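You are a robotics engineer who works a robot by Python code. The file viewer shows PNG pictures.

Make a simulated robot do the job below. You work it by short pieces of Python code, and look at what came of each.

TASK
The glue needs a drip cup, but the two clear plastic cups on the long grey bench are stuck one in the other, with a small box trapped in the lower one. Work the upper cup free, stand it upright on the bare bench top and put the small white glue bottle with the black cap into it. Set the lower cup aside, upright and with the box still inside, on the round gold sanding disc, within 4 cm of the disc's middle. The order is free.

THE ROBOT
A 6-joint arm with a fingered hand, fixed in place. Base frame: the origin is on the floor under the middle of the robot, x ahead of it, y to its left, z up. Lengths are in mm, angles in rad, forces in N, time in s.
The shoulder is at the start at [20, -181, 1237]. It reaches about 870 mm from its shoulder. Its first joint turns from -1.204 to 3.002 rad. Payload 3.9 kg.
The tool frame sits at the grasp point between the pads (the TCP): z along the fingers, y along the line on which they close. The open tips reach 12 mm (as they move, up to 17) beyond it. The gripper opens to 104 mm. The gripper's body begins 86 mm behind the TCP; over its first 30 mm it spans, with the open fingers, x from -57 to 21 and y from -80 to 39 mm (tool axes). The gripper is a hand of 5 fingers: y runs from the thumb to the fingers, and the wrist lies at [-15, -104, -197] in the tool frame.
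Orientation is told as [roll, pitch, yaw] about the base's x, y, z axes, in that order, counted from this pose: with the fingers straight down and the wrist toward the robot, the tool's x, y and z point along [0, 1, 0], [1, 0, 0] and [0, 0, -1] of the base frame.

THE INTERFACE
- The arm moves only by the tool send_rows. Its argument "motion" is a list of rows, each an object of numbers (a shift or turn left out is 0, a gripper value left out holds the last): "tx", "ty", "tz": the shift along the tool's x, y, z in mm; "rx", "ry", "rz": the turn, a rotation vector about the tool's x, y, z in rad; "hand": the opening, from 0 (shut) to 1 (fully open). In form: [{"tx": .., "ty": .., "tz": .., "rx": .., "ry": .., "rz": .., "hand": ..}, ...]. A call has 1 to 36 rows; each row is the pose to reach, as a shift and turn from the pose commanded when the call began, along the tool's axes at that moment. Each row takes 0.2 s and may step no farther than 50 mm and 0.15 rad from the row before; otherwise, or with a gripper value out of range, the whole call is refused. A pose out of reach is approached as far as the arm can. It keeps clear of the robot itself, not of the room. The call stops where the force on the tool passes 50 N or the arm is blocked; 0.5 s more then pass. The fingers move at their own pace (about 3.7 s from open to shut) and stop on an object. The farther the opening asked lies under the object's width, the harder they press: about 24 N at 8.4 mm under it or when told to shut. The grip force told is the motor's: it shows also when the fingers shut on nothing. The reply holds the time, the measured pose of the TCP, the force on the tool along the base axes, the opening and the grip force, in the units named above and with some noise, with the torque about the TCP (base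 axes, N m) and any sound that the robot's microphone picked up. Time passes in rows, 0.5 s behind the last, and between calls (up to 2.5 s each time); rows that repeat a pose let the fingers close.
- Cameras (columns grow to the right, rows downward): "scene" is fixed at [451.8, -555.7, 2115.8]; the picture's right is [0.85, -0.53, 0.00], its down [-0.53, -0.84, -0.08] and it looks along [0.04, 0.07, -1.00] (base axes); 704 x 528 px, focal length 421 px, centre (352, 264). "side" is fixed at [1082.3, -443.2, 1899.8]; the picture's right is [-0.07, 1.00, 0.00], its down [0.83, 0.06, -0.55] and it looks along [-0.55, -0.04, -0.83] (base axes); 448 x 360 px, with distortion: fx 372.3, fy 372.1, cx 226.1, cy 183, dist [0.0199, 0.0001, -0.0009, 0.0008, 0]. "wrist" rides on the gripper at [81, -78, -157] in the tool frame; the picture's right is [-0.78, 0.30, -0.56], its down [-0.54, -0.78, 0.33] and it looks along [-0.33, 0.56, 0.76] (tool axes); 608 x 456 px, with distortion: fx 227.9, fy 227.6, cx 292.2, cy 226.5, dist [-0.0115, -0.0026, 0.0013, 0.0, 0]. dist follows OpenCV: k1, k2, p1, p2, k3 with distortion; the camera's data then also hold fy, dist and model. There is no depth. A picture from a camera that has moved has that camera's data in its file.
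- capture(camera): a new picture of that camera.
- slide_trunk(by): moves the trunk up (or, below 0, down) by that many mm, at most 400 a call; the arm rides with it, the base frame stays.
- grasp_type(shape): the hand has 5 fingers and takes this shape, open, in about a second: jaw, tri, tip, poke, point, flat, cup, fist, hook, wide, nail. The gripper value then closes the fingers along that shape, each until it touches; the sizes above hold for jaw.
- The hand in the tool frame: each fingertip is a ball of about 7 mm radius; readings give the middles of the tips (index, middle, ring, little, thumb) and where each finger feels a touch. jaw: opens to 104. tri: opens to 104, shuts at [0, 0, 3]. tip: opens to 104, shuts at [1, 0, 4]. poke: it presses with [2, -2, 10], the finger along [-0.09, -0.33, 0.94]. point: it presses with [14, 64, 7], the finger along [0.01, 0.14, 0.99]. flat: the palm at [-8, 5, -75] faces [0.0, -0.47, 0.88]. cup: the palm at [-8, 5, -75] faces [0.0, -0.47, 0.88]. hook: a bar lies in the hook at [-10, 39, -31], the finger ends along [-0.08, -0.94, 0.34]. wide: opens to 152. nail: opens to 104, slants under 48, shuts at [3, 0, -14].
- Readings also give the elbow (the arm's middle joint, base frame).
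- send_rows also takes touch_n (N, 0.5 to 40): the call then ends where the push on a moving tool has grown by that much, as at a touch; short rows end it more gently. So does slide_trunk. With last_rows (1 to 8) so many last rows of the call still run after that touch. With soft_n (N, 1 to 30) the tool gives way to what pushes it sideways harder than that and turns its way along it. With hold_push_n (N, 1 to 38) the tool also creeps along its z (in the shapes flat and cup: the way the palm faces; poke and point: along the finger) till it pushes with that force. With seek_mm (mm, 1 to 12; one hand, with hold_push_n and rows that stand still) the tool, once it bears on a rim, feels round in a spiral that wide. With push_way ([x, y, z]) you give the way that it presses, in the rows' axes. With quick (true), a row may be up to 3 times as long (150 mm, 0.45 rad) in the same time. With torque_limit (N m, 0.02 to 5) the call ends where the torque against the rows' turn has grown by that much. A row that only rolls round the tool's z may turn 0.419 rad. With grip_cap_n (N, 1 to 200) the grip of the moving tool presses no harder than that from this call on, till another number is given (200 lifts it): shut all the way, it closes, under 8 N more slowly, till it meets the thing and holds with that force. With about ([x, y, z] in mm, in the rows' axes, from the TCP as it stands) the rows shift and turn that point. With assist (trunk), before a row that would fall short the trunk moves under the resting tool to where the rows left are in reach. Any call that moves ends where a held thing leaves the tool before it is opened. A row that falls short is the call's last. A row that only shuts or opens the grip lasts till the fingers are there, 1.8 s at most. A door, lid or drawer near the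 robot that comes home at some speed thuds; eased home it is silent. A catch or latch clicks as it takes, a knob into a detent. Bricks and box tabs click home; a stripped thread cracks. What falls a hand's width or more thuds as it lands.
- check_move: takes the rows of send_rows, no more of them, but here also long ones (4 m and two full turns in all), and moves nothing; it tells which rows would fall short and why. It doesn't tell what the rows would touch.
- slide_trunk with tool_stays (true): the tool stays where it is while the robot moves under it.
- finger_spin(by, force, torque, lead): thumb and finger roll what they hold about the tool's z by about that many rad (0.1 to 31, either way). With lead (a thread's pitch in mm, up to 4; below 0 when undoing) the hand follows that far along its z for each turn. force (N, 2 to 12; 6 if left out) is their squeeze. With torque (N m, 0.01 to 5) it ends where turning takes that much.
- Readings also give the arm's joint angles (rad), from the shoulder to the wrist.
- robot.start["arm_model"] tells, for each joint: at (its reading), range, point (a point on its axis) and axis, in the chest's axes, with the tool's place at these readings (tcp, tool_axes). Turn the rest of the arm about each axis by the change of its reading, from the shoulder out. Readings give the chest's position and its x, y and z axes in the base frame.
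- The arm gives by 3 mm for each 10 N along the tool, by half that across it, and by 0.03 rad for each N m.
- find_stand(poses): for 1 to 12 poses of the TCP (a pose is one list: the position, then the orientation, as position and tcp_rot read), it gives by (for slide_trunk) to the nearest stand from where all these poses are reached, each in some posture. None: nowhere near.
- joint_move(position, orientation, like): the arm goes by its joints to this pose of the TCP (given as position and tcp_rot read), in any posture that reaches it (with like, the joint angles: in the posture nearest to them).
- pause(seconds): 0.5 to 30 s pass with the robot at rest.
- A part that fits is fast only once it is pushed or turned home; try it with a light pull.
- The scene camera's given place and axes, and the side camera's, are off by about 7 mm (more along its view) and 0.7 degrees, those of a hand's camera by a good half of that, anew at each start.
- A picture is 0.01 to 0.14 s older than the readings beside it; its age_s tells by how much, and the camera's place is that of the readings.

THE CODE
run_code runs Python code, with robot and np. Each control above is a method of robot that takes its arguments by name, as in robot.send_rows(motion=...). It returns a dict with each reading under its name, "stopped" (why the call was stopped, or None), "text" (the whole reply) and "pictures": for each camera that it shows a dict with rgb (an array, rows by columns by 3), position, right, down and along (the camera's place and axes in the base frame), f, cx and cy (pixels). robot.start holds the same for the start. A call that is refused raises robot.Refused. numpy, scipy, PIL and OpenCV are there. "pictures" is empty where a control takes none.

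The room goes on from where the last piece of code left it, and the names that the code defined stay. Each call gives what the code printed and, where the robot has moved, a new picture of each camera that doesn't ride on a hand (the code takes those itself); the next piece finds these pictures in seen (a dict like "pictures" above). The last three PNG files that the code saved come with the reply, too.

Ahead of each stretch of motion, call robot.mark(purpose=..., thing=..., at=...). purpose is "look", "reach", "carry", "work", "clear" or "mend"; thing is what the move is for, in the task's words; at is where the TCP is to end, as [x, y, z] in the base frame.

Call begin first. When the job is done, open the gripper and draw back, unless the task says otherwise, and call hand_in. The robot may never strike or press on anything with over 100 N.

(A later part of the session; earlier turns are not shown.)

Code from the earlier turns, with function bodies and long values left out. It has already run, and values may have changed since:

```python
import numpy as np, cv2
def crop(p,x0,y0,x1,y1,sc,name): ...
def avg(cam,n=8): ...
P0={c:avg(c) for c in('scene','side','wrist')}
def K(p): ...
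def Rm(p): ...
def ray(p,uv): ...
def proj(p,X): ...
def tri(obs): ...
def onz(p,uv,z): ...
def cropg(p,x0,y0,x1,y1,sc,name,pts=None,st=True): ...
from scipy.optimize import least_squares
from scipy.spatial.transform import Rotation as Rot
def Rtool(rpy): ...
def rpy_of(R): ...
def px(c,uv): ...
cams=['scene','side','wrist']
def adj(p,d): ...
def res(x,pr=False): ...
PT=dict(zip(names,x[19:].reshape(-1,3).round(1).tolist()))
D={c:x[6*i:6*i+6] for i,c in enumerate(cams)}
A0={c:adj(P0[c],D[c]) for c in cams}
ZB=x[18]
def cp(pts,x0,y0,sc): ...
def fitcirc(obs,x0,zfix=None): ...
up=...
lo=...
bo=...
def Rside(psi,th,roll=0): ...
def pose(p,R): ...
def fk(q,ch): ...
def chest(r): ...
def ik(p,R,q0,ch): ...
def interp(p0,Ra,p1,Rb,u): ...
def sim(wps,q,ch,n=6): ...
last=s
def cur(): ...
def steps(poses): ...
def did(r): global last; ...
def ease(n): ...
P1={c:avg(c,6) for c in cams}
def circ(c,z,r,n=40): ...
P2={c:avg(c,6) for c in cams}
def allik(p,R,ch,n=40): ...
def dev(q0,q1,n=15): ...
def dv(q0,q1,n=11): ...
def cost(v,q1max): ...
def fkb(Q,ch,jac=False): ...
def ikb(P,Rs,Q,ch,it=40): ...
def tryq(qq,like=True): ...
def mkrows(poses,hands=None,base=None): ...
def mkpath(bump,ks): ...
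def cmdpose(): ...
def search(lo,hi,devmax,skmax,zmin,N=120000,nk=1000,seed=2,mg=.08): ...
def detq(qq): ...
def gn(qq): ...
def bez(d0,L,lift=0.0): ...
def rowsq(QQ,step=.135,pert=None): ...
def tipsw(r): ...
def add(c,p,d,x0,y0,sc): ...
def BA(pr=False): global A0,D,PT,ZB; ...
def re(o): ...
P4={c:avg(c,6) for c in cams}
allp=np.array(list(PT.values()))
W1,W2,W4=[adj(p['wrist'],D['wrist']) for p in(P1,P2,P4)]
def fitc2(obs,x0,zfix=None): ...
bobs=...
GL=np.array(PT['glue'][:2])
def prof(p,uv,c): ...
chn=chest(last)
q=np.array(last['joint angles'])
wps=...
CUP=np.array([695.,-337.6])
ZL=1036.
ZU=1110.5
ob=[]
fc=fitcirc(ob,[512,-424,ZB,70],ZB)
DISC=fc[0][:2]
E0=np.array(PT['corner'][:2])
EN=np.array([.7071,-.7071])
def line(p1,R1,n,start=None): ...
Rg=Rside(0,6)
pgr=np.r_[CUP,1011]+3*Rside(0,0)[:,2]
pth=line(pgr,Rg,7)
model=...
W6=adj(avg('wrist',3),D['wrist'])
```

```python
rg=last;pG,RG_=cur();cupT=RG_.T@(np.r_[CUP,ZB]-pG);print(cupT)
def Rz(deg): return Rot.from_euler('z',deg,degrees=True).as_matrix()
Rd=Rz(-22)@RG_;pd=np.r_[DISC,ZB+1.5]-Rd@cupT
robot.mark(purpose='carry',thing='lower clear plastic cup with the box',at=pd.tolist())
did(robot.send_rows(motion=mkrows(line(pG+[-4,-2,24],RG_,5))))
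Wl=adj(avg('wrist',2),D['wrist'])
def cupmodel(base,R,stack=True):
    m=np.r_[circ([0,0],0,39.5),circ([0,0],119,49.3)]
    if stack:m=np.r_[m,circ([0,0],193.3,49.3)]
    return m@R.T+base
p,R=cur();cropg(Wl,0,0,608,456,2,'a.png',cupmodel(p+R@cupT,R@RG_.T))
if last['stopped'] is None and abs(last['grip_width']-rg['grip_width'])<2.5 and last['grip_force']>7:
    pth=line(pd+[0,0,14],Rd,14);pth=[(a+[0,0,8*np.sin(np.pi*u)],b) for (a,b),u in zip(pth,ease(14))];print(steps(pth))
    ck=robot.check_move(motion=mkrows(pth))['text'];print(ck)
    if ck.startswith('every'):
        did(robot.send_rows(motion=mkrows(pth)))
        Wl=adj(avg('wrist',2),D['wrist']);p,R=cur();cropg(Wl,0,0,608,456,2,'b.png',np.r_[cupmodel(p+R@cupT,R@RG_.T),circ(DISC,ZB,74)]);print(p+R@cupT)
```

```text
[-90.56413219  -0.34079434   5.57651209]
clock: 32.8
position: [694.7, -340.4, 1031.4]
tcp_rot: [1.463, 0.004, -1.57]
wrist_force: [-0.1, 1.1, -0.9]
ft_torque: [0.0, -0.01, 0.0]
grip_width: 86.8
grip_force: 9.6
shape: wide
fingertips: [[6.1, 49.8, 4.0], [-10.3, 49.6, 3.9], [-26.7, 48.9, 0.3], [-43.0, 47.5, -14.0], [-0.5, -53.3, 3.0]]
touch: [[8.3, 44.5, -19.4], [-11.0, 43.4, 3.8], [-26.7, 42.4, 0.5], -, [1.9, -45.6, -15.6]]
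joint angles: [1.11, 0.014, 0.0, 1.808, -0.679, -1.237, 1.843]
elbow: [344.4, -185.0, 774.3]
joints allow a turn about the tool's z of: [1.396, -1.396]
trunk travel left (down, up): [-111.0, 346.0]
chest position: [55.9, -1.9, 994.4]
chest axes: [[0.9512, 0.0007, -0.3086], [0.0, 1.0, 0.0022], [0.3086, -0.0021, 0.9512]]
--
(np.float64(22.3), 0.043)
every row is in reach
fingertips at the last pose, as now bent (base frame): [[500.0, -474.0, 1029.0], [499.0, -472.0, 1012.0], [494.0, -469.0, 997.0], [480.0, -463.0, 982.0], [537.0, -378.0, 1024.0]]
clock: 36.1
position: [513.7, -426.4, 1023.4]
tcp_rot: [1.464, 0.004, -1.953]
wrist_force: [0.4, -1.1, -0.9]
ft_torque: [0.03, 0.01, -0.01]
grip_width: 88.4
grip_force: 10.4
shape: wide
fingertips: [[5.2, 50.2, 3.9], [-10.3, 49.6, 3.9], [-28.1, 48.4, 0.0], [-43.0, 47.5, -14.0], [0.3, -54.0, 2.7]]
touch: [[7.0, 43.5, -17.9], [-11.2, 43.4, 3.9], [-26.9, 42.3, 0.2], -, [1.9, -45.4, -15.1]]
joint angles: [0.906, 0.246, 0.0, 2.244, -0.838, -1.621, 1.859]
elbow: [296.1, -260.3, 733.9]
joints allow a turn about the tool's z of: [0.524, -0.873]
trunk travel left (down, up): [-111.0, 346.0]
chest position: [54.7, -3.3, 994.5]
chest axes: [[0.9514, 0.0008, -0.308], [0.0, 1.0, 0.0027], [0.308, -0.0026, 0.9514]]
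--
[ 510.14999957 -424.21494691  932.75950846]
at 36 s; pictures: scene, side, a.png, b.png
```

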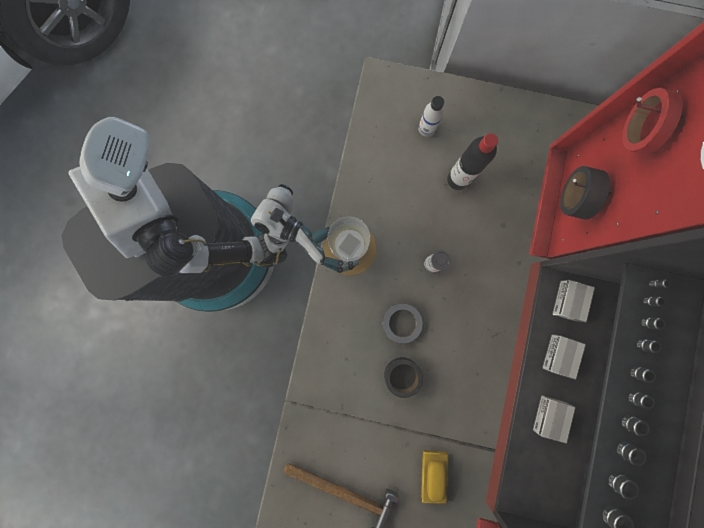

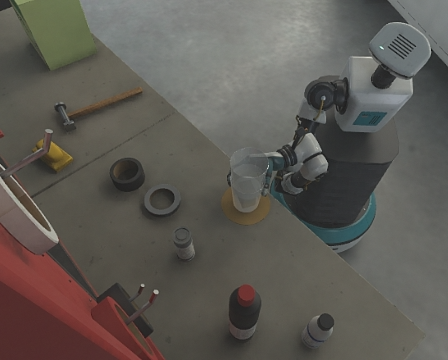

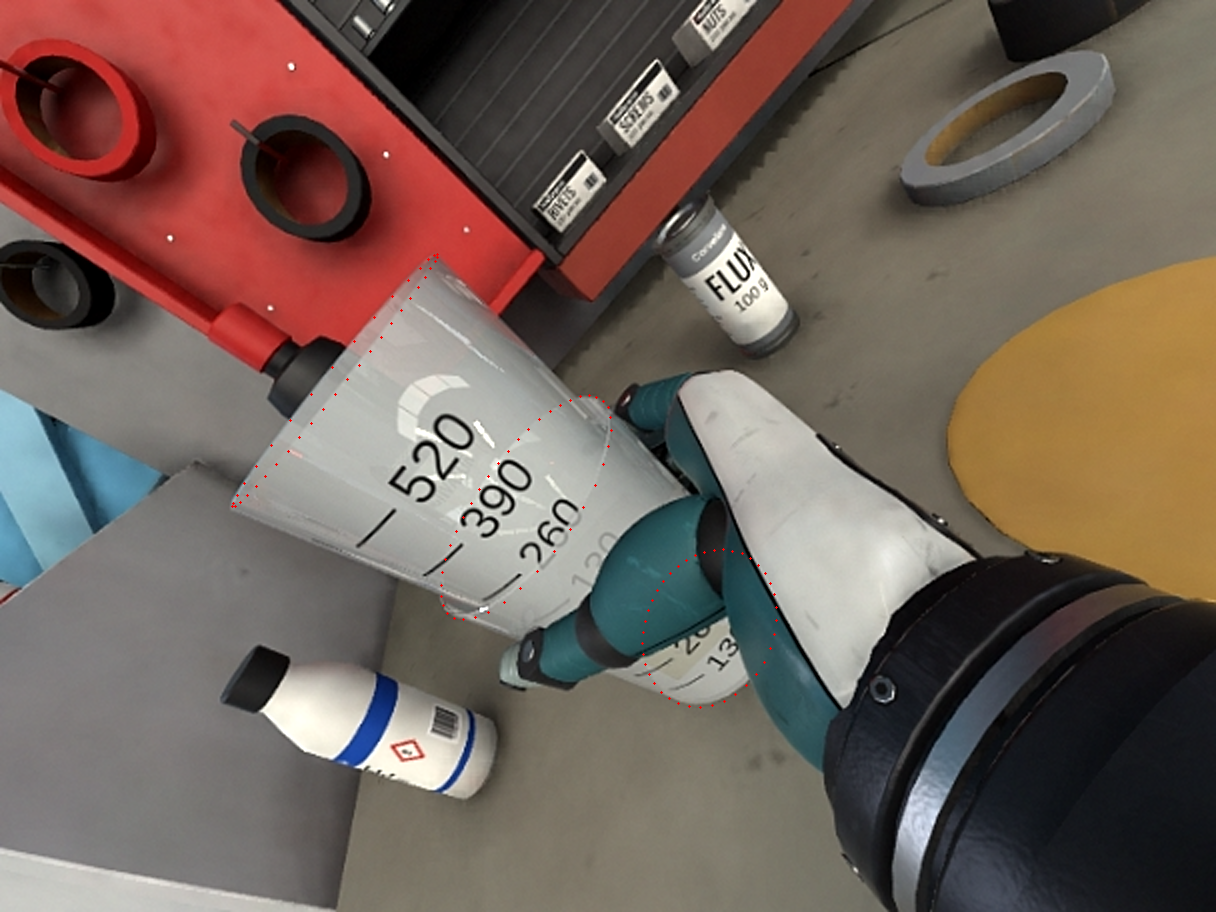

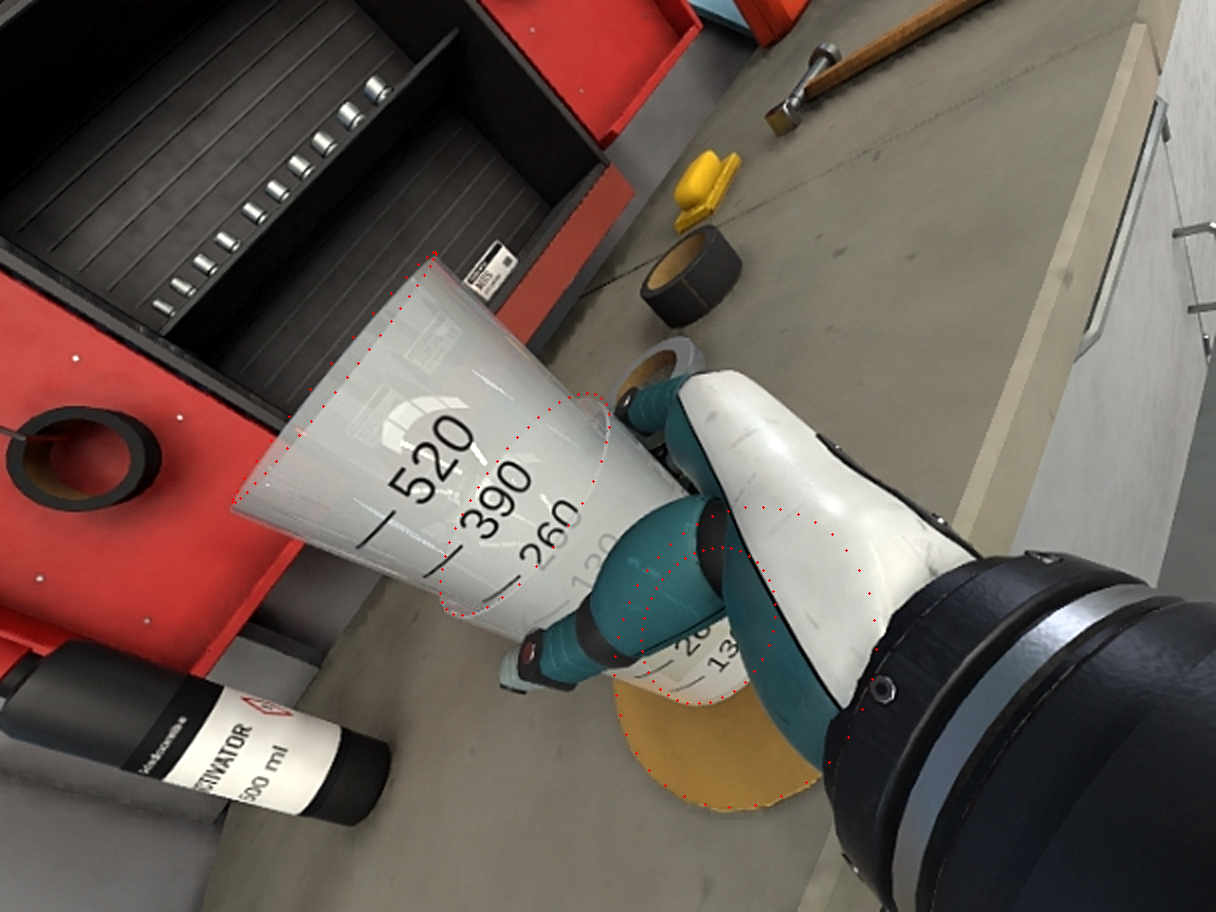

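```python
p,R=cur()
did(robot.send_rows(motion=mkrows([(p+[0,0,-d],R) for d in(3.5,7.5,10.5,12.3,13.8,15.2,16.5,17.8,19)]),touch_n=2.5))
rd=last;Wl=adj(avg('wrist',2),D['wrist']);p,R=cur();print(p+R@cupT)
cropg(Wl,0,0,608,456,2,'b.png',np.r_[cupmodel(p+R@cupT,R@RG_.T),circ(DISC,ZB,74)])
```

```text
clock: 38.3
position: [513.2, -426.7, 1008.3]
tcp_rot: [1.462, 0.005, -1.953]
wrist_force: [-0.1, -0.8, 1.8]
ft_torque: [0.09, 0.04, 0.04]
grip_width: 89.1
grip_force: 9.9
shape: wide
fingertips: [[6.2, 49.8, 3.7], [-10.9, 49.5, 5.3], [-28.0, 46.7, 0.3], [-43.0, 47.5, -14.0], [0.3, -54.0, 2.7]]
touch: [[8.1, 44.0, -17.7], [-10.8, 42.8, 5.5], [-26.7, 41.9, 0.1], -, [2.3, -45.7, -15.8]]
joint angles: [0.853, 0.25, 0.0, 2.251, -0.84, -1.604, 1.901]
elbow: [278.9, -264.2, 724.9]
joints allow a turn about the tool's z of: [0.524, -1.047]
trunk travel left (down, up): [-111.0, 346.0]
chest position: [54.4, -3.1, 994.5]
chest axes: [[0.9515, 0.0008, -0.3077], [0.0, 1.0, 0.0025], [0.3077, -0.0024, 0.9515]]
stopped in row 8: the force on the tool changed by as much as was asked; the commanded pose now lies on the row's line, as far along as the tool got
--
[ 509.5155928  -424.36327579  917.66865592]
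at 38 s; pictures: scene, side, b.png
```

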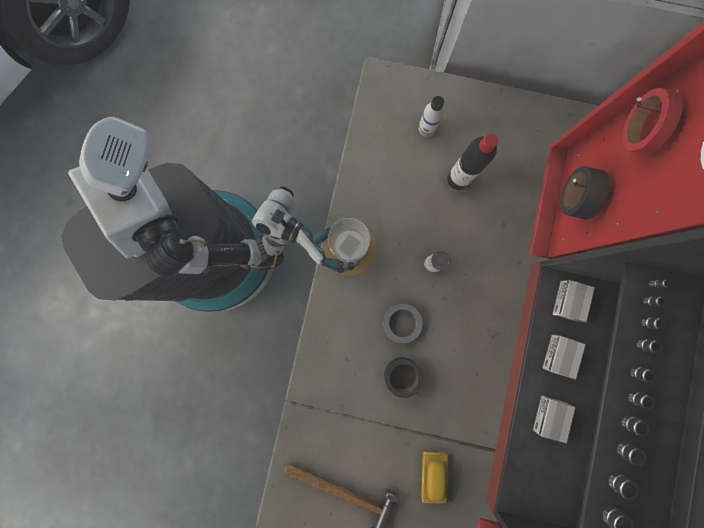

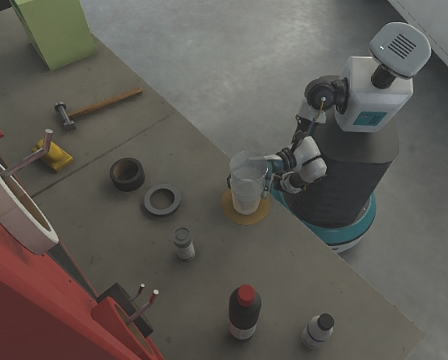

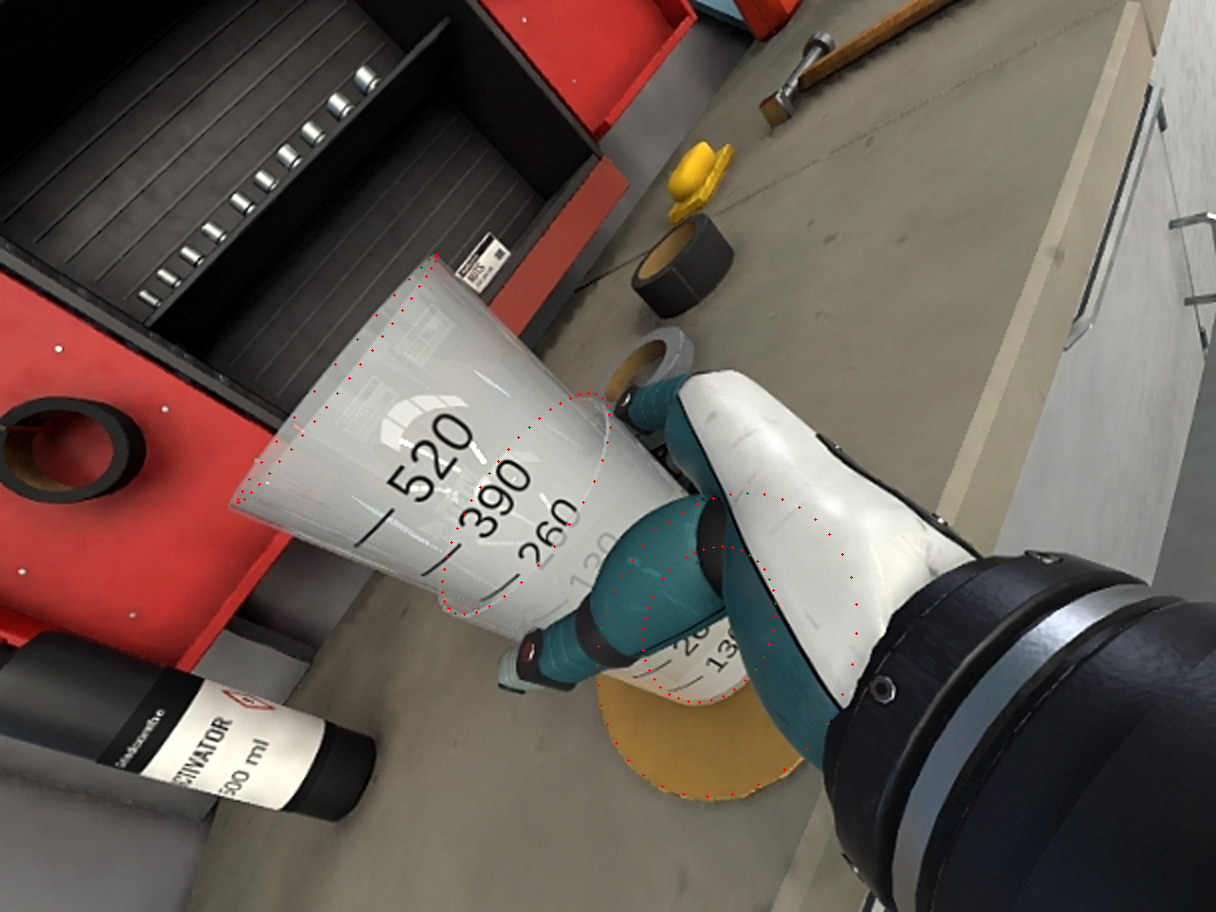

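```python
p,R=cur();LOW=(p+R@cupT)[:2];pu=p+[0,0,84]
robot.mark(purpose='clear',thing='lower clear plastic cup with the box',at=p.tolist())
did(robot.send_rows(motion=[{'hand':.8}]))
if last['grip_width']>115:
    robot.mark(purpose='reach',thing='upper clear plastic cup',at=pu.tolist())
    did(robot.send_rows(motion=mkrows(line(pu,R,8))))
    Wl=adj(avg('wrist',2),D['wrist']);cropg(Wl,0,0,608,456,2,'a.png',cupmodel(np.r_[LOW,ZB+1],np.eye(3)))
```

```text
clock: 39.6
position: [513.2, -426.6, 1008.2]
tcp_rot: [1.465, 0.002, -1.951]
wrist_force: [-0.1, 0.2, -0.3]
mean force: [0.02, -0.32, 0.14]
ft_torque: [0.03, -0.02, -0.02]
grip_width: 124.1
grip_force: 0.0
shape: wide
fingertips: [[6.0, 66.7, -2.9], [-11.2, 68.1, -0.7], [-28.4, 67.9, -4.3], [-42.2, 62.0, -22.7], [-2.5, -68.9, -4.1]]
joint angles: [0.852, 0.248, 0.0, 2.251, -0.841, -1.6, 1.901]
elbow: [278.9, -264.2, 724.9]
joints allow a turn about the tool's z of: [0.524, -1.047]
trunk travel left (down, up): [-111.0, 346.0]
chest position: [54.6, -3.2, 994.5]
chest axes: [[0.9514, 0.0008, -0.3079], [0.0, 1.0, 0.0026], [0.3079, -0.0024, 0.9514]]
--
clock: 41.5
position: [515.7, -425.6, 1094.5]
tcp_rot: [1.462, 0.004, -1.955]
wrist_force: [-0.8, 0.9, -0.3]
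ft_torque: [0.0, 0.01, -0.03]
grip_width: 121.8
grip_force: 0.0
shape: wide
fingertips: [[6.3, 66.9, -1.9], [-11.2, 68.1, -0.7], [-28.4, 67.9, -4.3], [-43.1, 62.4, -24.9], [-0.1, -68.2, -2.7]]
joint angles: [1.176, 0.216, 0.0, 2.171, -0.841, -1.7, 1.674]
elbow: [355.3, -252.0, 795.2]
joints allow a turn about the tool's z of: [0.349, -1.047]
trunk travel left (down, up): [-111.0, 346.0]
chest position: [54.9, -3.1, 994.5]
chest axes: [[0.9513, 0.0008, -0.3081], [0.0, 1.0, 0.0025], [0.3081, -0.0024, 0.9513]]
--
at 42 s; pictures: scene, side, a.png
```

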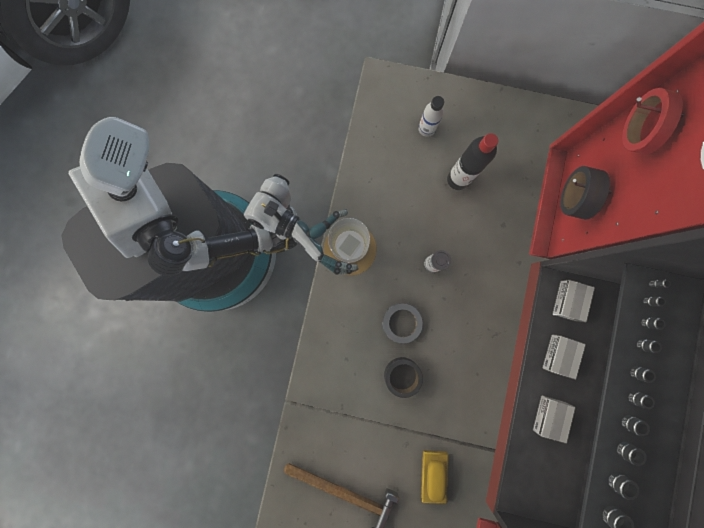

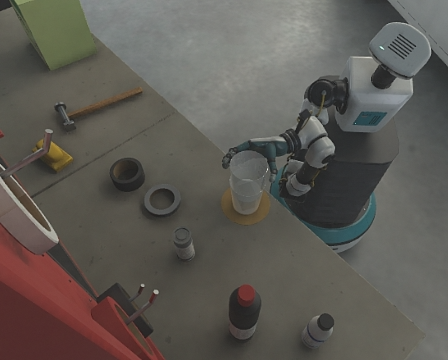

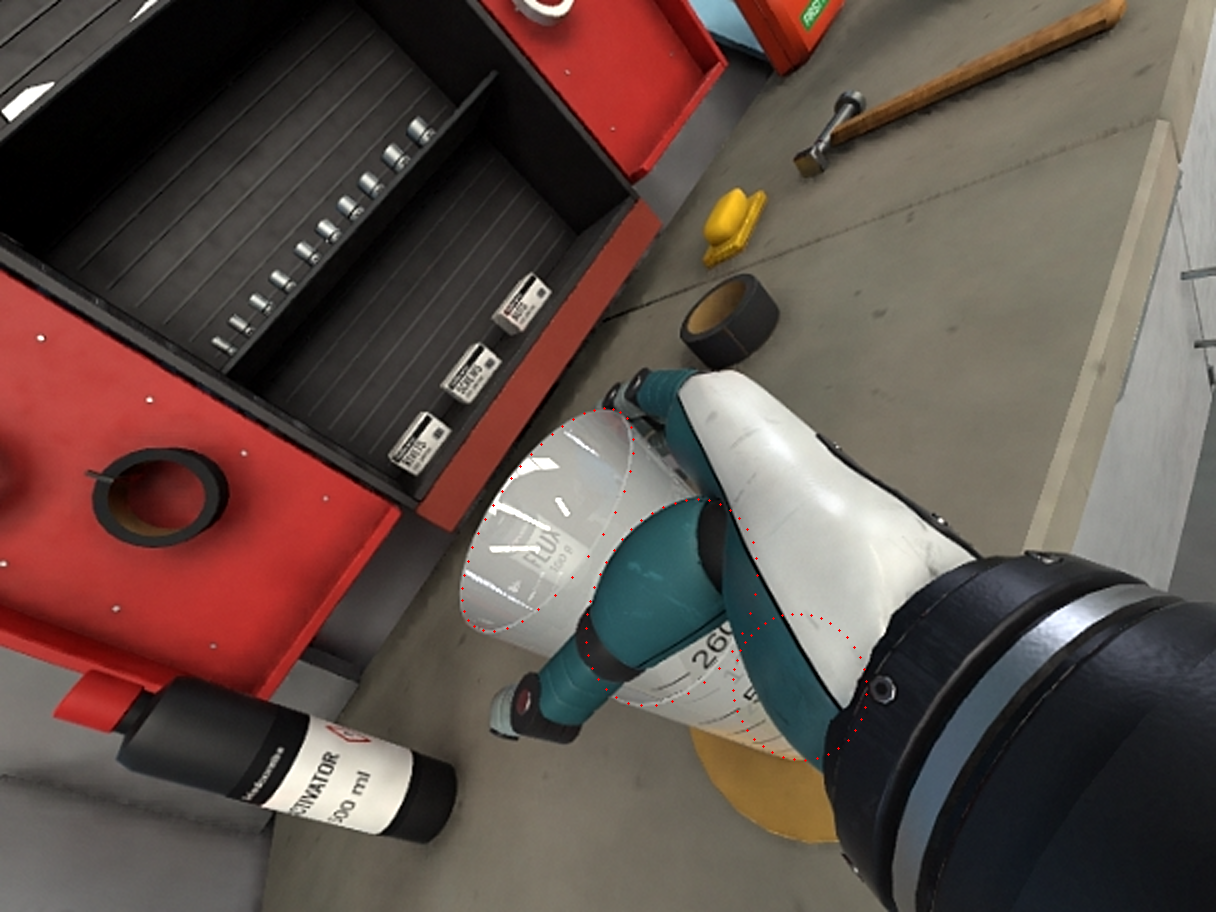

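```python
p,R=cur();pt=p+[-1.2,-1.0,-1]
did(robot.send_rows(motion=mkrows([(pt,R),(pt,R)],hands=[.52,.52]),grip_cap_n=10))
pU,RU=cur();upT=RU.T@(np.r_[LOW,ZB+1+74.3]-pU);print(upT)
if last['grip_force']>7 and last['grip_width']>84:
    robot.mark(purpose='work',thing='upper clear plastic cup',at=(pU+[0,0,62]).tolist())
    did(robot.send_rows(motion=mkrows([(pU+[0,0,d],RU) for d in(2,5,9,14,18)])))
p,R=cur();Wl=adj(avg('wrist',3),D['wrist'])
cropg(Wl,200,180,460,440,4,'a.png',np.r_[cupmodel(np.r_[LOW,ZB+1],np.eye(3),False),cupmodel(p+R@upT,R@RU.T,False)[40:]])
```

```text
clock: 42.4
position: [513.4, -426.7, 1092.4]
tcp_rot: [1.465, 0.004, -1.953]
wrist_force: [0.1, -0.4, -0.1]
ft_torque: [-0.02, 0.03, -0.01]
grip_width: 101.0
grip_force: 6.1
shape: wide
fingertips: [[5.9, 58.7, 1.7], [-11.7, 50.9, 4.1], [-28.4, 49.8, -0.1], [-42.8, 48.3, -15.4], [-0.1, -61.4, 1.5]]
touch: [-, [-10.9, 44.6, 3.6], -, -, [3.0, -46.6, -15.1]]
joint angles: [1.169, 0.225, 0.0, 2.178, -0.833, -1.703, 1.677]
elbow: [354.3, -256.3, 798.3]
joints allow a turn about the tool's z of: [0.349, -1.047]
trunk travel left (down, up): [-111.0, 346.0]
chest position: [54.9, -3.1, 994.5]
chest axes: [[0.9513, 0.0008, -0.3082], [0.0, 1.0, 0.0025], [0.3082, -0.0024, 0.9513]]
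--
[-99.75282248  -0.32001585   6.09222231]
at 42 s; pictures: scene, side, a.png
```

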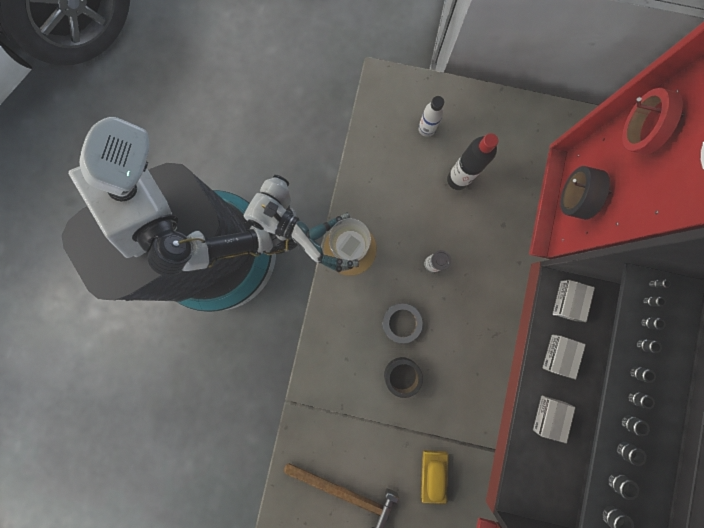

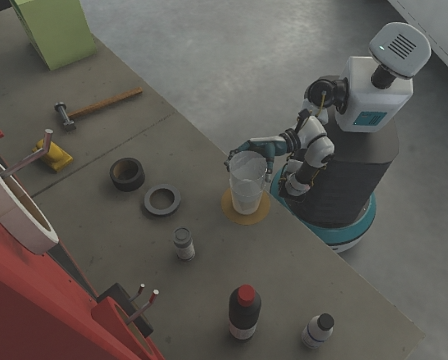

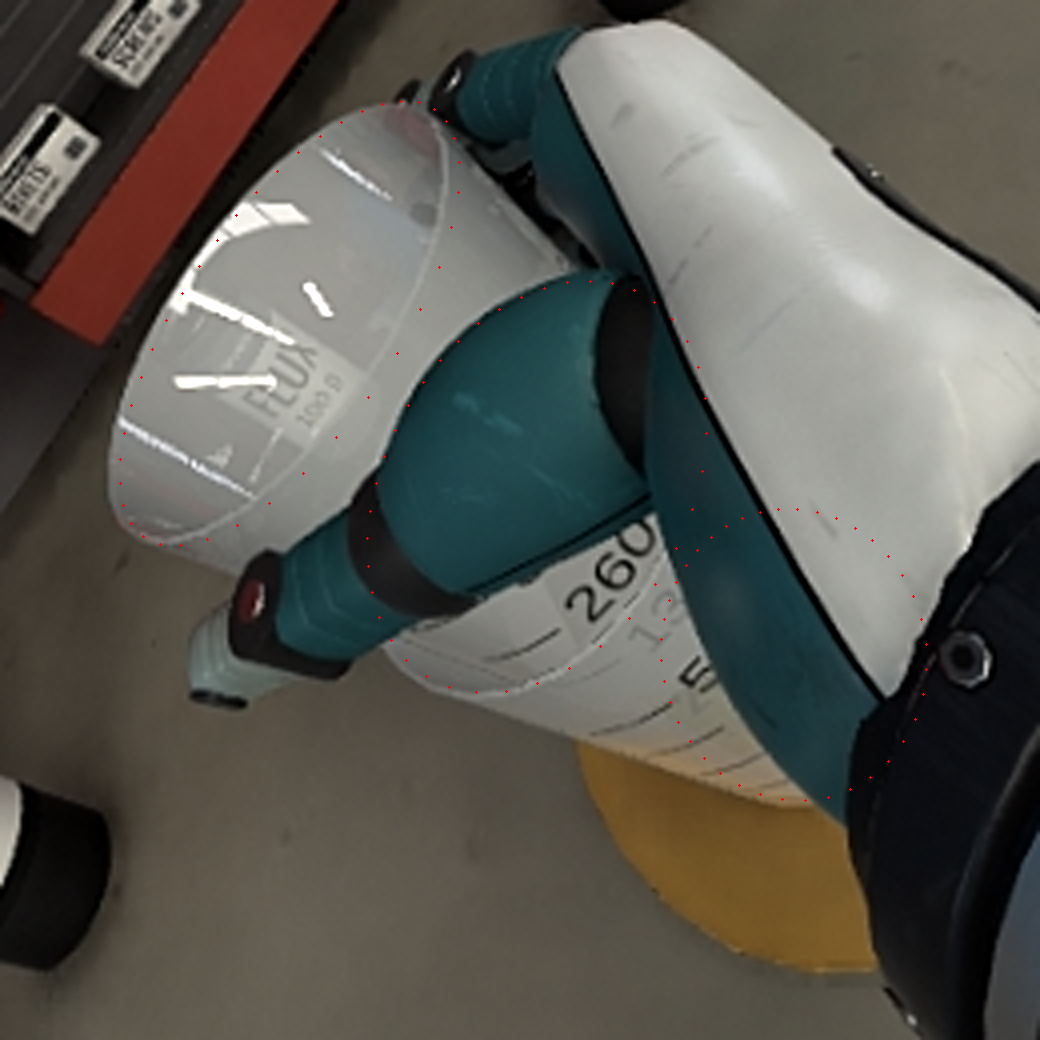

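```python
Wl=adj(avg('wrist',4),D['wrist']);WU=Wl
cropg(Wl,200,180,460,440,4,'a.png',np.r_[cupmodel(np.r_[LOW,ZB+1],np.eye(3),False),cupmodel(p+R@upT,R@RU.T,False)[40:]])
Sd=adj(avg('side',4),D['side']);cropg(Sd,210,130,310,235,9,'b.png',cupmodel(np.r_[LOW,ZB+1],np.eye(3)))
```

```text
at 42 s; pictures: a.png, b.png
```

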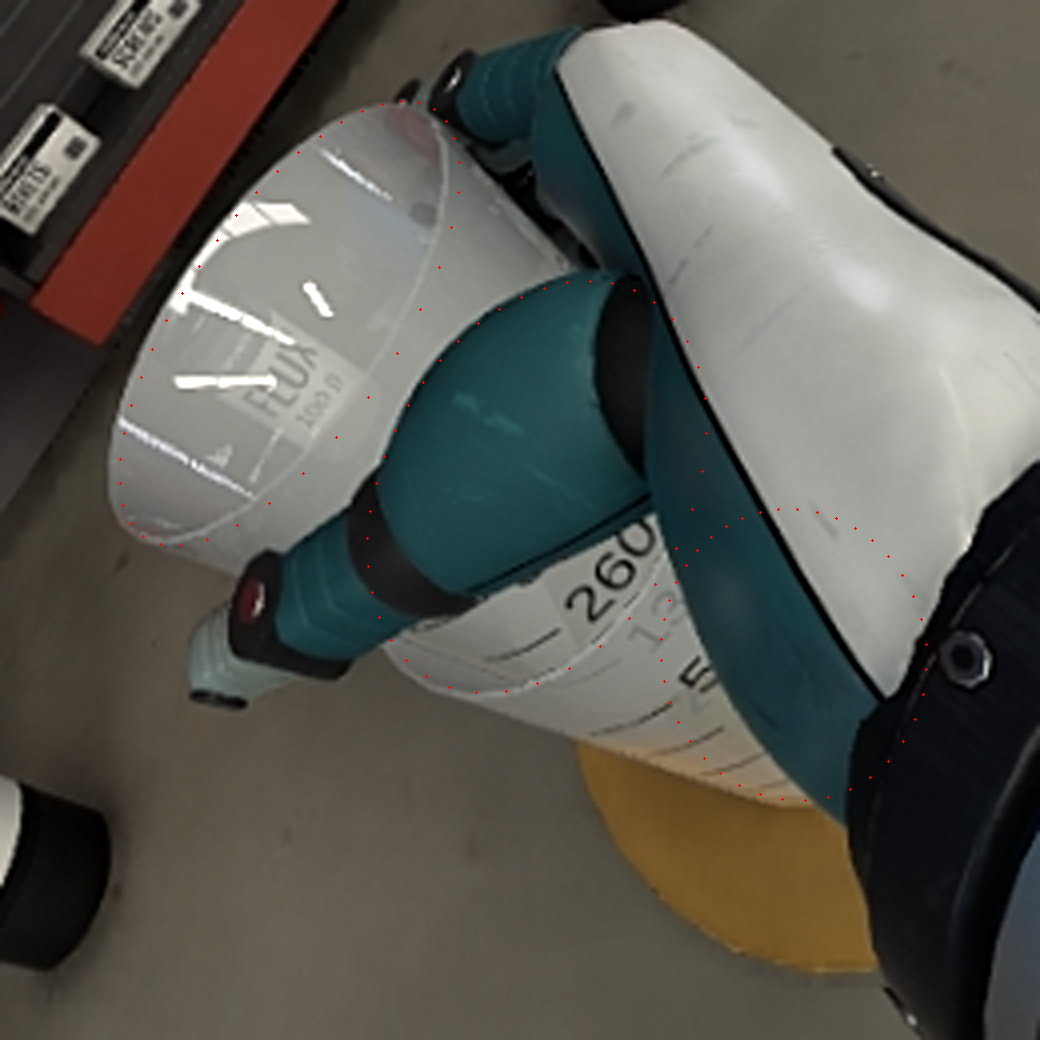

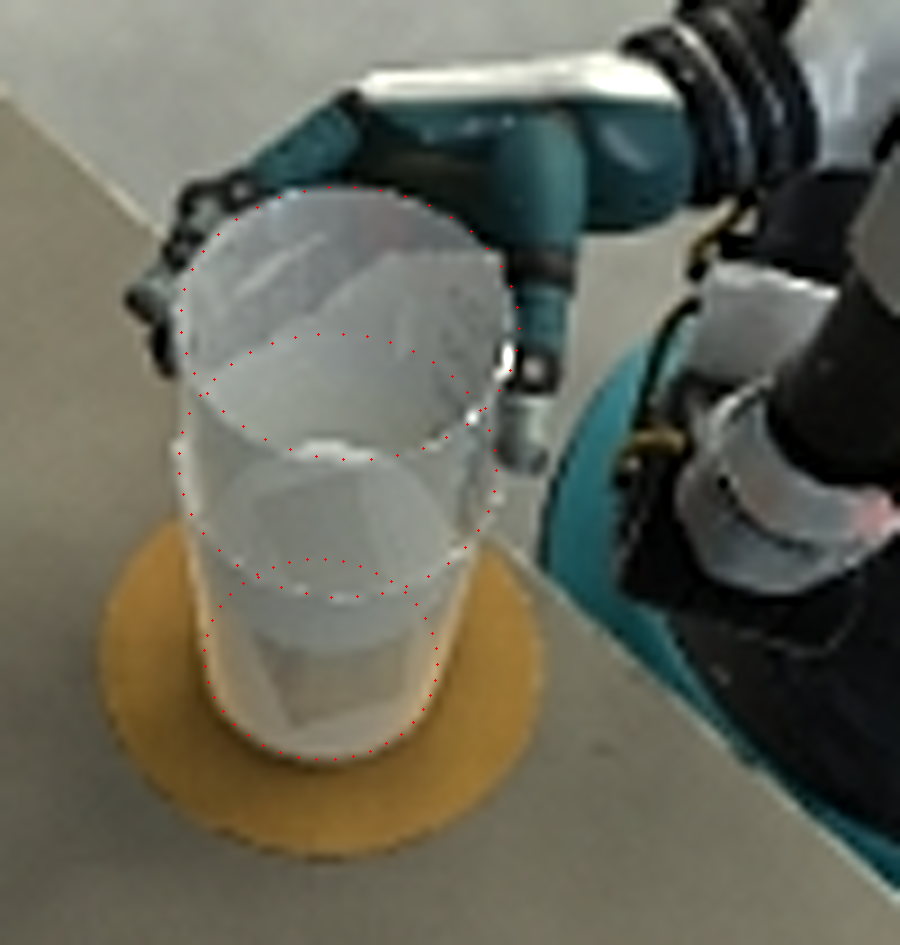

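```python
did(robot.send_rows(motion=[{'hand':.5}],grip_cap_n=10))
p,R=cur();Wl=adj(avg('wrist',4),D['wrist']);WU=Wl
cropg(Wl,200,180,460,440,4,'a.png',np.r_[cupmodel(np.r_[LOW,ZB+1],np.eye(3),False),cupmodel(p+R@upT,R@RU.T,False)[40:]])
```

```text
clock: 43.1
position: [513.2, -426.8, 1092.5]
tcp_rot: [1.465, 0.004, -1.953]
wrist_force: [-0.3, 0.0, 0.5]
mean force: [0.09, -0.07, 0.59]
ft_torque: [0.04, 0.01, 0.03]
grip_width: 89.8
grip_force: 9.9
shape: wide
fingertips: [[7.2, 51.2, 2.8], [-10.9, 49.0, 4.2], [-27.4, 47.7, 0.4], [-43.1, 44.6, -12.7], [1.2, -56.5, 2.9]]
touch: [[6.5, 45.8, 4.1], [-11.6, 43.8, 3.7], [-26.5, 41.8, 0.3], [-41.7, 39.6, -11.4], [2.6, -42.6, -16.2]]
joint angles: [1.169, 0.227, 0.0, 2.178, -0.833, -1.703, 1.677]
elbow: [354.3, -256.3, 798.3]
joints allow a turn about the tool's z of: [0.349, -1.047]
trunk travel left (down, up): [-111.0, 346.0]
chest position: [54.8, -3.1, 994.5]
chest axes: [[0.9514, 0.0008, -0.3081], [0.0, 1.0, 0.0025], [0.3081, -0.0024, 0.9514]]
--
at 43 s; pictures: scene, side, a.png
```

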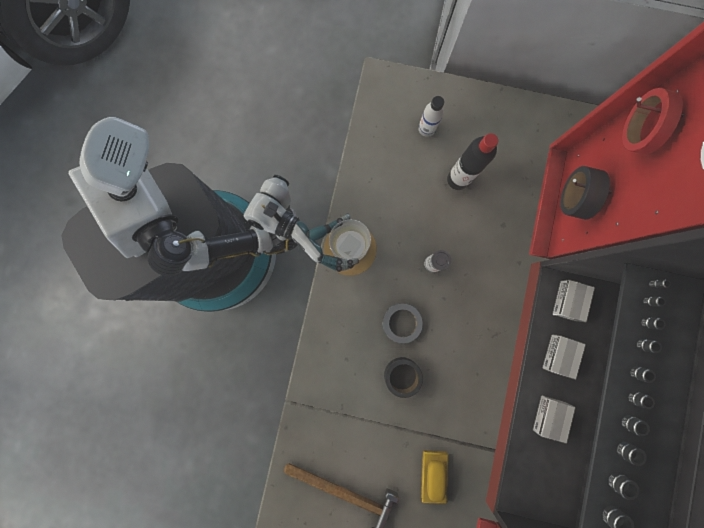

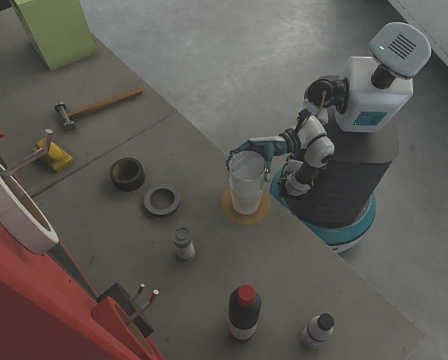

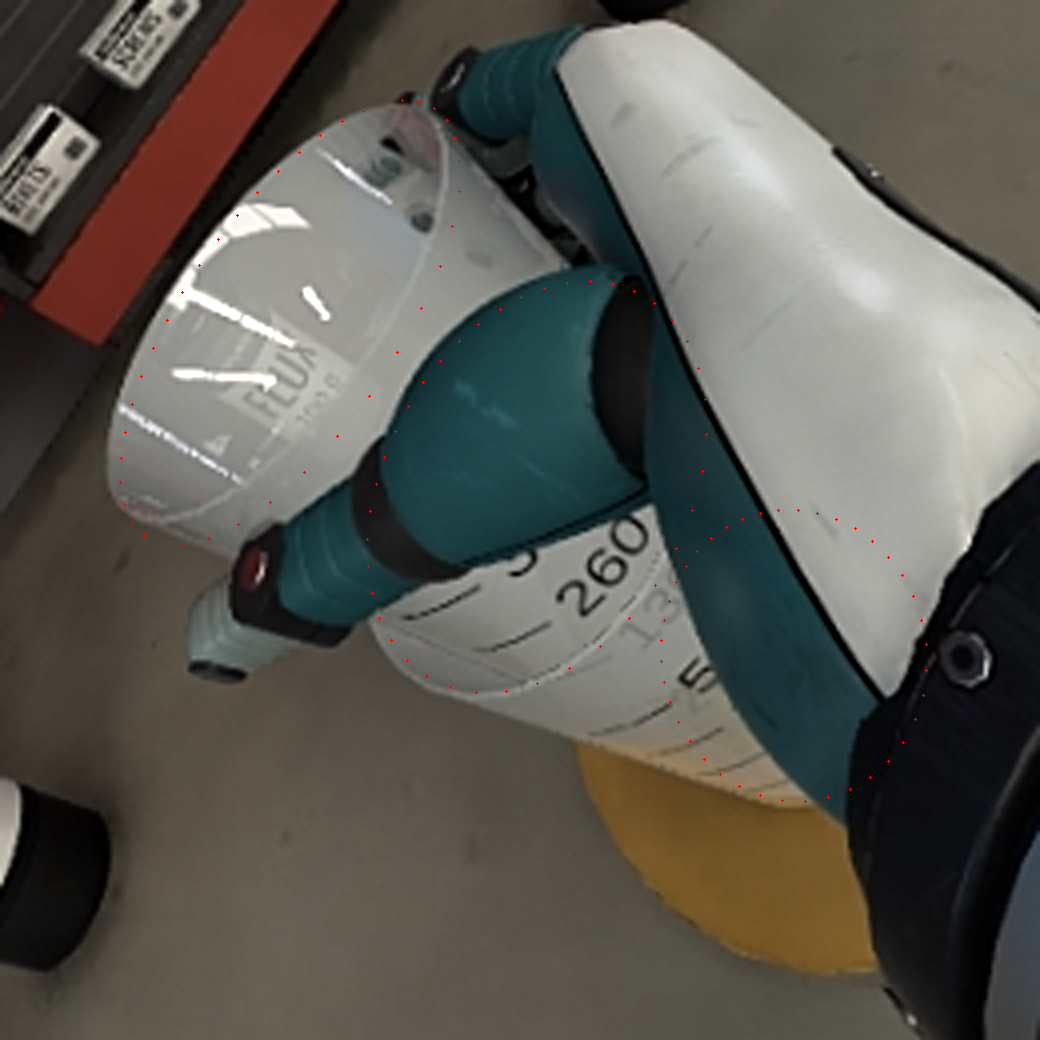

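```python
pU,RU=cur()
robot.mark(purpose='work',thing='upper clear plastic cup',at=(pU+[0,0,66]).tolist())
did(robot.send_rows(motion=mkrows([(pU+[0,0,d],RU) for d in(2,6,11,17,22)])))
p,R=cur();Wl=adj(avg('wrist',4),D['wrist']);WU=Wl
cropg(Wl,200,180,460,440,4,'a.png',np.r_[cupmodel(np.r_[LOW,ZB+1],np.eye(3),False),cupmodel(p+R@upT,R@RU.T,False)[40:]])
Sd=adj(avg('side',4),D['side']);cropg(Sd,210,130,310,235,9,'b.png',cupmodel(np.r_[LOW,ZB+1],np.eye(3),False))
```

```text
clock: 44.4
position: [512.9, -428.3, 1116.4]
tcp_rot: [1.461, 0.002, -1.953]
wrist_force: [-0.1, 0.2, 0.3]
ft_torque: [0.05, 0.01, -0.04]
grip_width: 89.2
grip_force: 10.1
shape: wide
fingertips: [[6.1, 50.5, 3.0], [-10.9, 49.0, 4.2], [-27.4, 47.7, 0.4], [-43.1, 44.6, -12.7], [0.0, -55.3, 2.7]]
touch: [[6.1, 45.2, 3.9], [-10.1, 43.6, 3.8], [-27.1, 41.9, 0.4], [-42.0, 40.0, -11.8], [3.2, -42.9, -16.9]]
joint angles: [1.253, 0.213, 0.0, 2.145, -0.841, -1.721, 1.625]
elbow: [371.8, -251.7, 816.2]
joints allow a turn about the tool's z of: [0.349, -1.047]
trunk travel left (down, up): [-111.0, 346.0]
chest position: [54.9, -3.1, 994.5]
chest axes: [[0.9513, 0.0008, -0.3082], [0.0, 1.0, 0.0025], [0.3082, -0.0024, 0.9513]]
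--
at 44 s; pictures: scene, side, a.png, b.png
```

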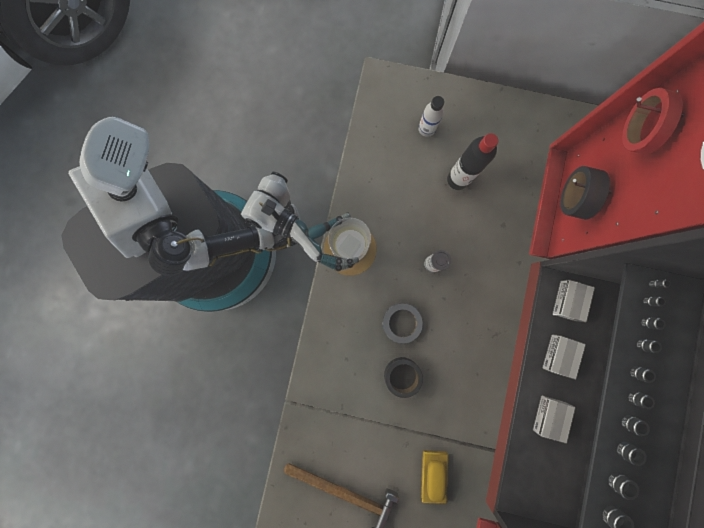

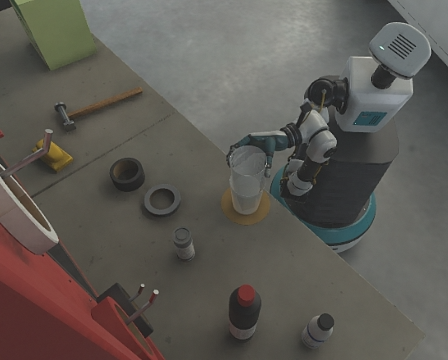

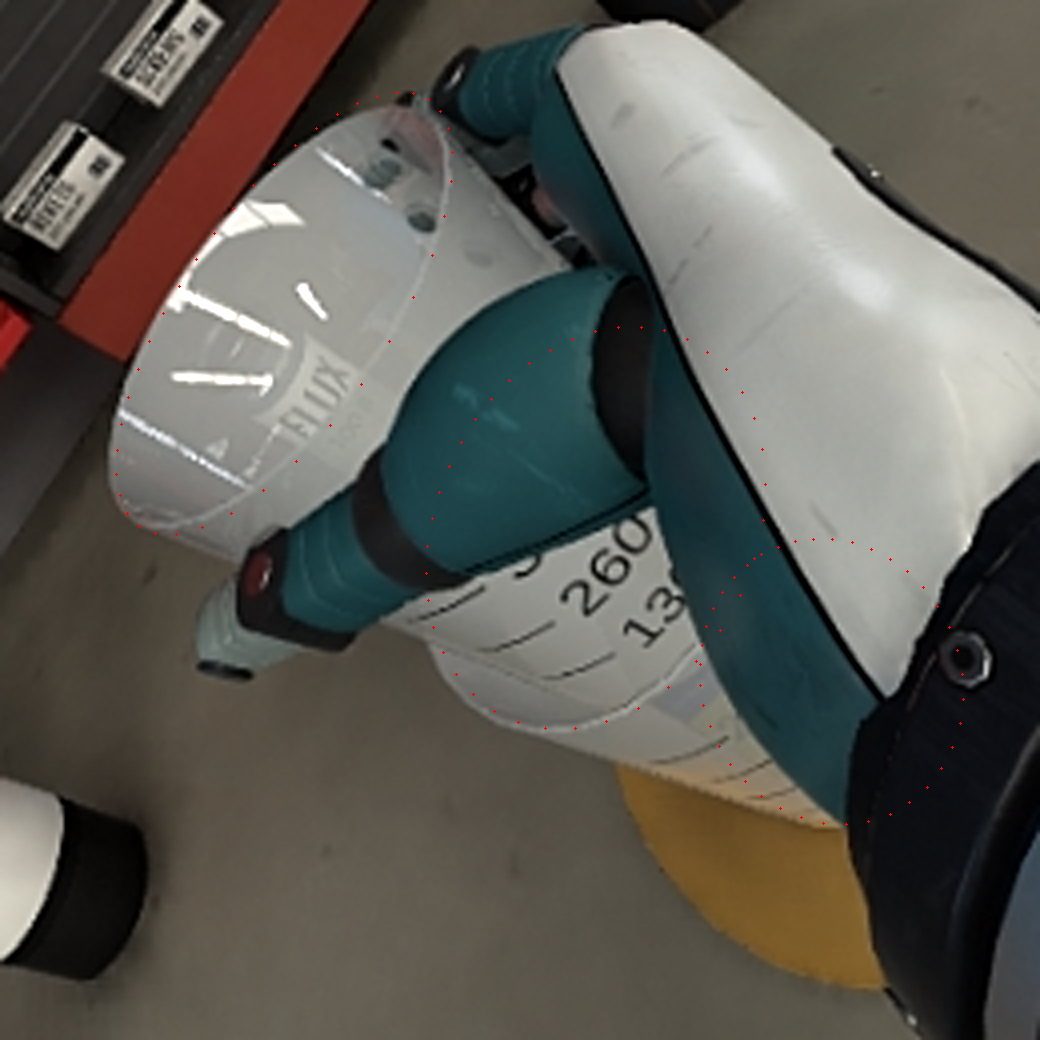

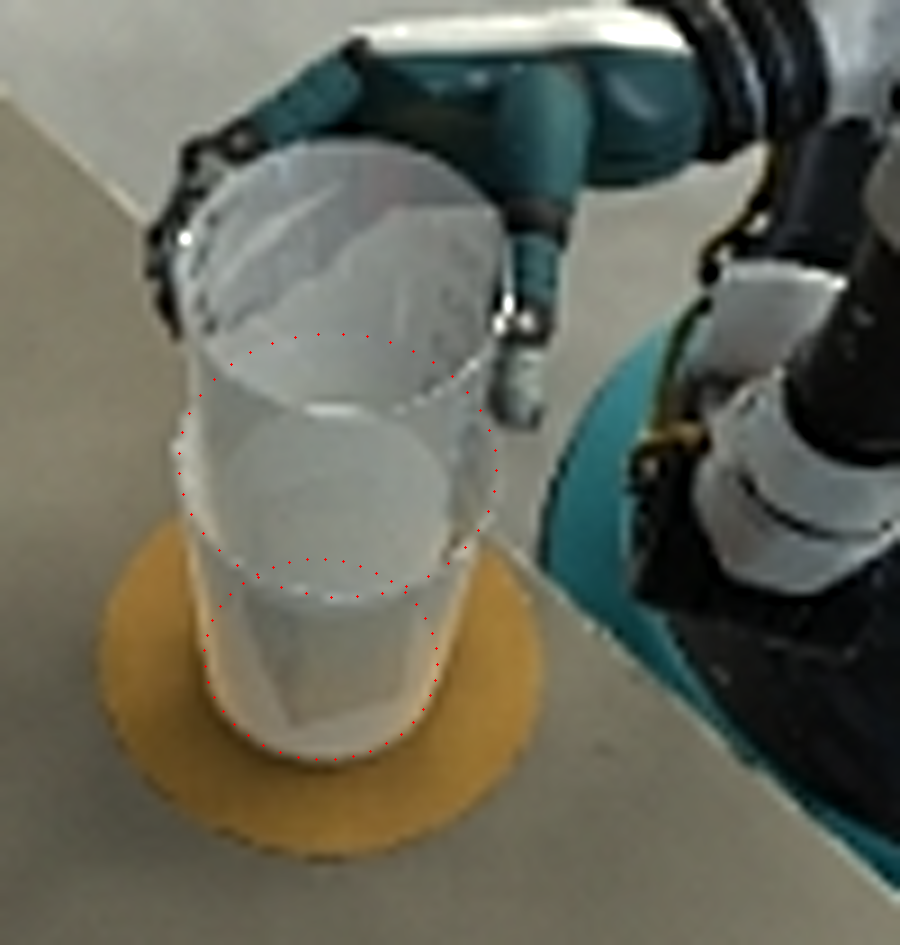

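```python
def ss(t,a,b): u=np.clip((t-a)/(b-a),0,1);return (1-np.cos(np.pi*u))/2
S=np.array([700.,-325]);p,R=cur();Rs=Rz(22)@R;ps=np.r_[S,ZB]-Rs@upT
pth=[]
for t in range(1,25):
    u=ss(t,4,19);z=p[2]+52*ss(t,0,5.5)+(ps[2]+16-p[2]-52)*ss(t,11,24)
    a,b=interp(p,R,ps,Rs,u);a[2]=z;pth.append((a,b))
    base=a+b@upT
    hp=np.array([[-58,39,-86],[-52,70,-40],[-52,50,-10],[-58,10,-120],[-55,-40,-160]])@b.T+a
    cl=np.maximum(np.linalg.norm(hp[:,:2]-LOW,axis=1)-50,hp[:,2]-1038).min()
    print(t,round(np.linalg.norm(base[:2]-LOW)),round(base[2]-1038),round(cl),end=' | ')
print(steps(pth));ck=robot.check_move(motion=mkrows(pth))['text'];print(ck)
if ck.startswith('every'):
    robot.mark(purpose='carry',thing='upper clear plastic cup',at=ps.tolist())
    did(robot.send_rows(motion=mkrows(pth)))
    p,R=cur();PS={c:adj(avg(c,4),D[c]) for c in cams};m=cupmodel(p+R@upT,R@RU.T,False)
    cropg(PS['wrist'],200,180,460,440,4,'a.png',m);cropg(PS['side'],235,190,335,295,9,'b.png',m)
```

```text
1 2 -17 32 | 2 2 -6 43 | 3 2 8 57 | 4 2 22 71 | 5 1 30 79 | 6 8 31 80 | 7 19 31 80 | 8 34 31 80 | 9 52 31 80 | 10 73 31 80 | 11 95 31 80 | 12 118 29 78 | 13 140 23 72 | 14 161 14 65 | 15 179 1 53 | 16 194 -13 48 | 17 205 -29 56 | 18 212 -45 61 | 19 215 -61 63 | 20 215 -76 63 | 21 215 -88 63 | 22 215 -97 63 | 23 215 -103 63 | 24 215 -105 63 | (np.float64(23.0), 0.04)
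every row is in reach
fingertips at the last pose, as now bent (base frame): [[709.0, -375.0, 1037.0], [708.0, -373.0, 1020.0], [703.0, -371.0, 1004.0], [688.0, -369.0, 990.0], [709.0, -268.0, 1032.0]]
clock: 49.5
position: [705.0, -323.5, 1032.2]
tcp_rot: [1.459, 0.007, -1.573]
wrist_force: [0.5, 0.3, -0.4]
ft_torque: [0.02, -0.03, 0.01]
grip_width: 89.3
grip_force: 10.1
shape: wide
fingertips: [[6.1, 50.5, 3.0], [-10.9, 49.0, 4.2], [-27.4, 47.7, 0.4], [-43.6, 44.1, -12.9], [0.0, -55.3, 2.7]]
touch: [[6.7, 45.6, 3.8], [-11.0, 42.8, 3.9], [-27.7, 41.7, 0.0], [-42.3, 39.7, -11.6], [1.5, -43.8, -16.7]]
joint angles: [1.133, -0.037, 0.0, 1.763, -0.733, -1.216, 1.85]
elbow: [350.7, -168.9, 780.9]
joints allow a turn about the tool's z of: [1.396, -1.396]
trunk travel left (down, up): [-111.0, 346.0]
chest position: [55.5, -1.9, 994.8]
chest axes: [[0.9512, 0.0006, -0.3086], [0.0, 1.0, 0.0021], [0.3086, -0.002, 0.9512]]
--
at 50 s; pictures: scene, side, a.png, b.png
```

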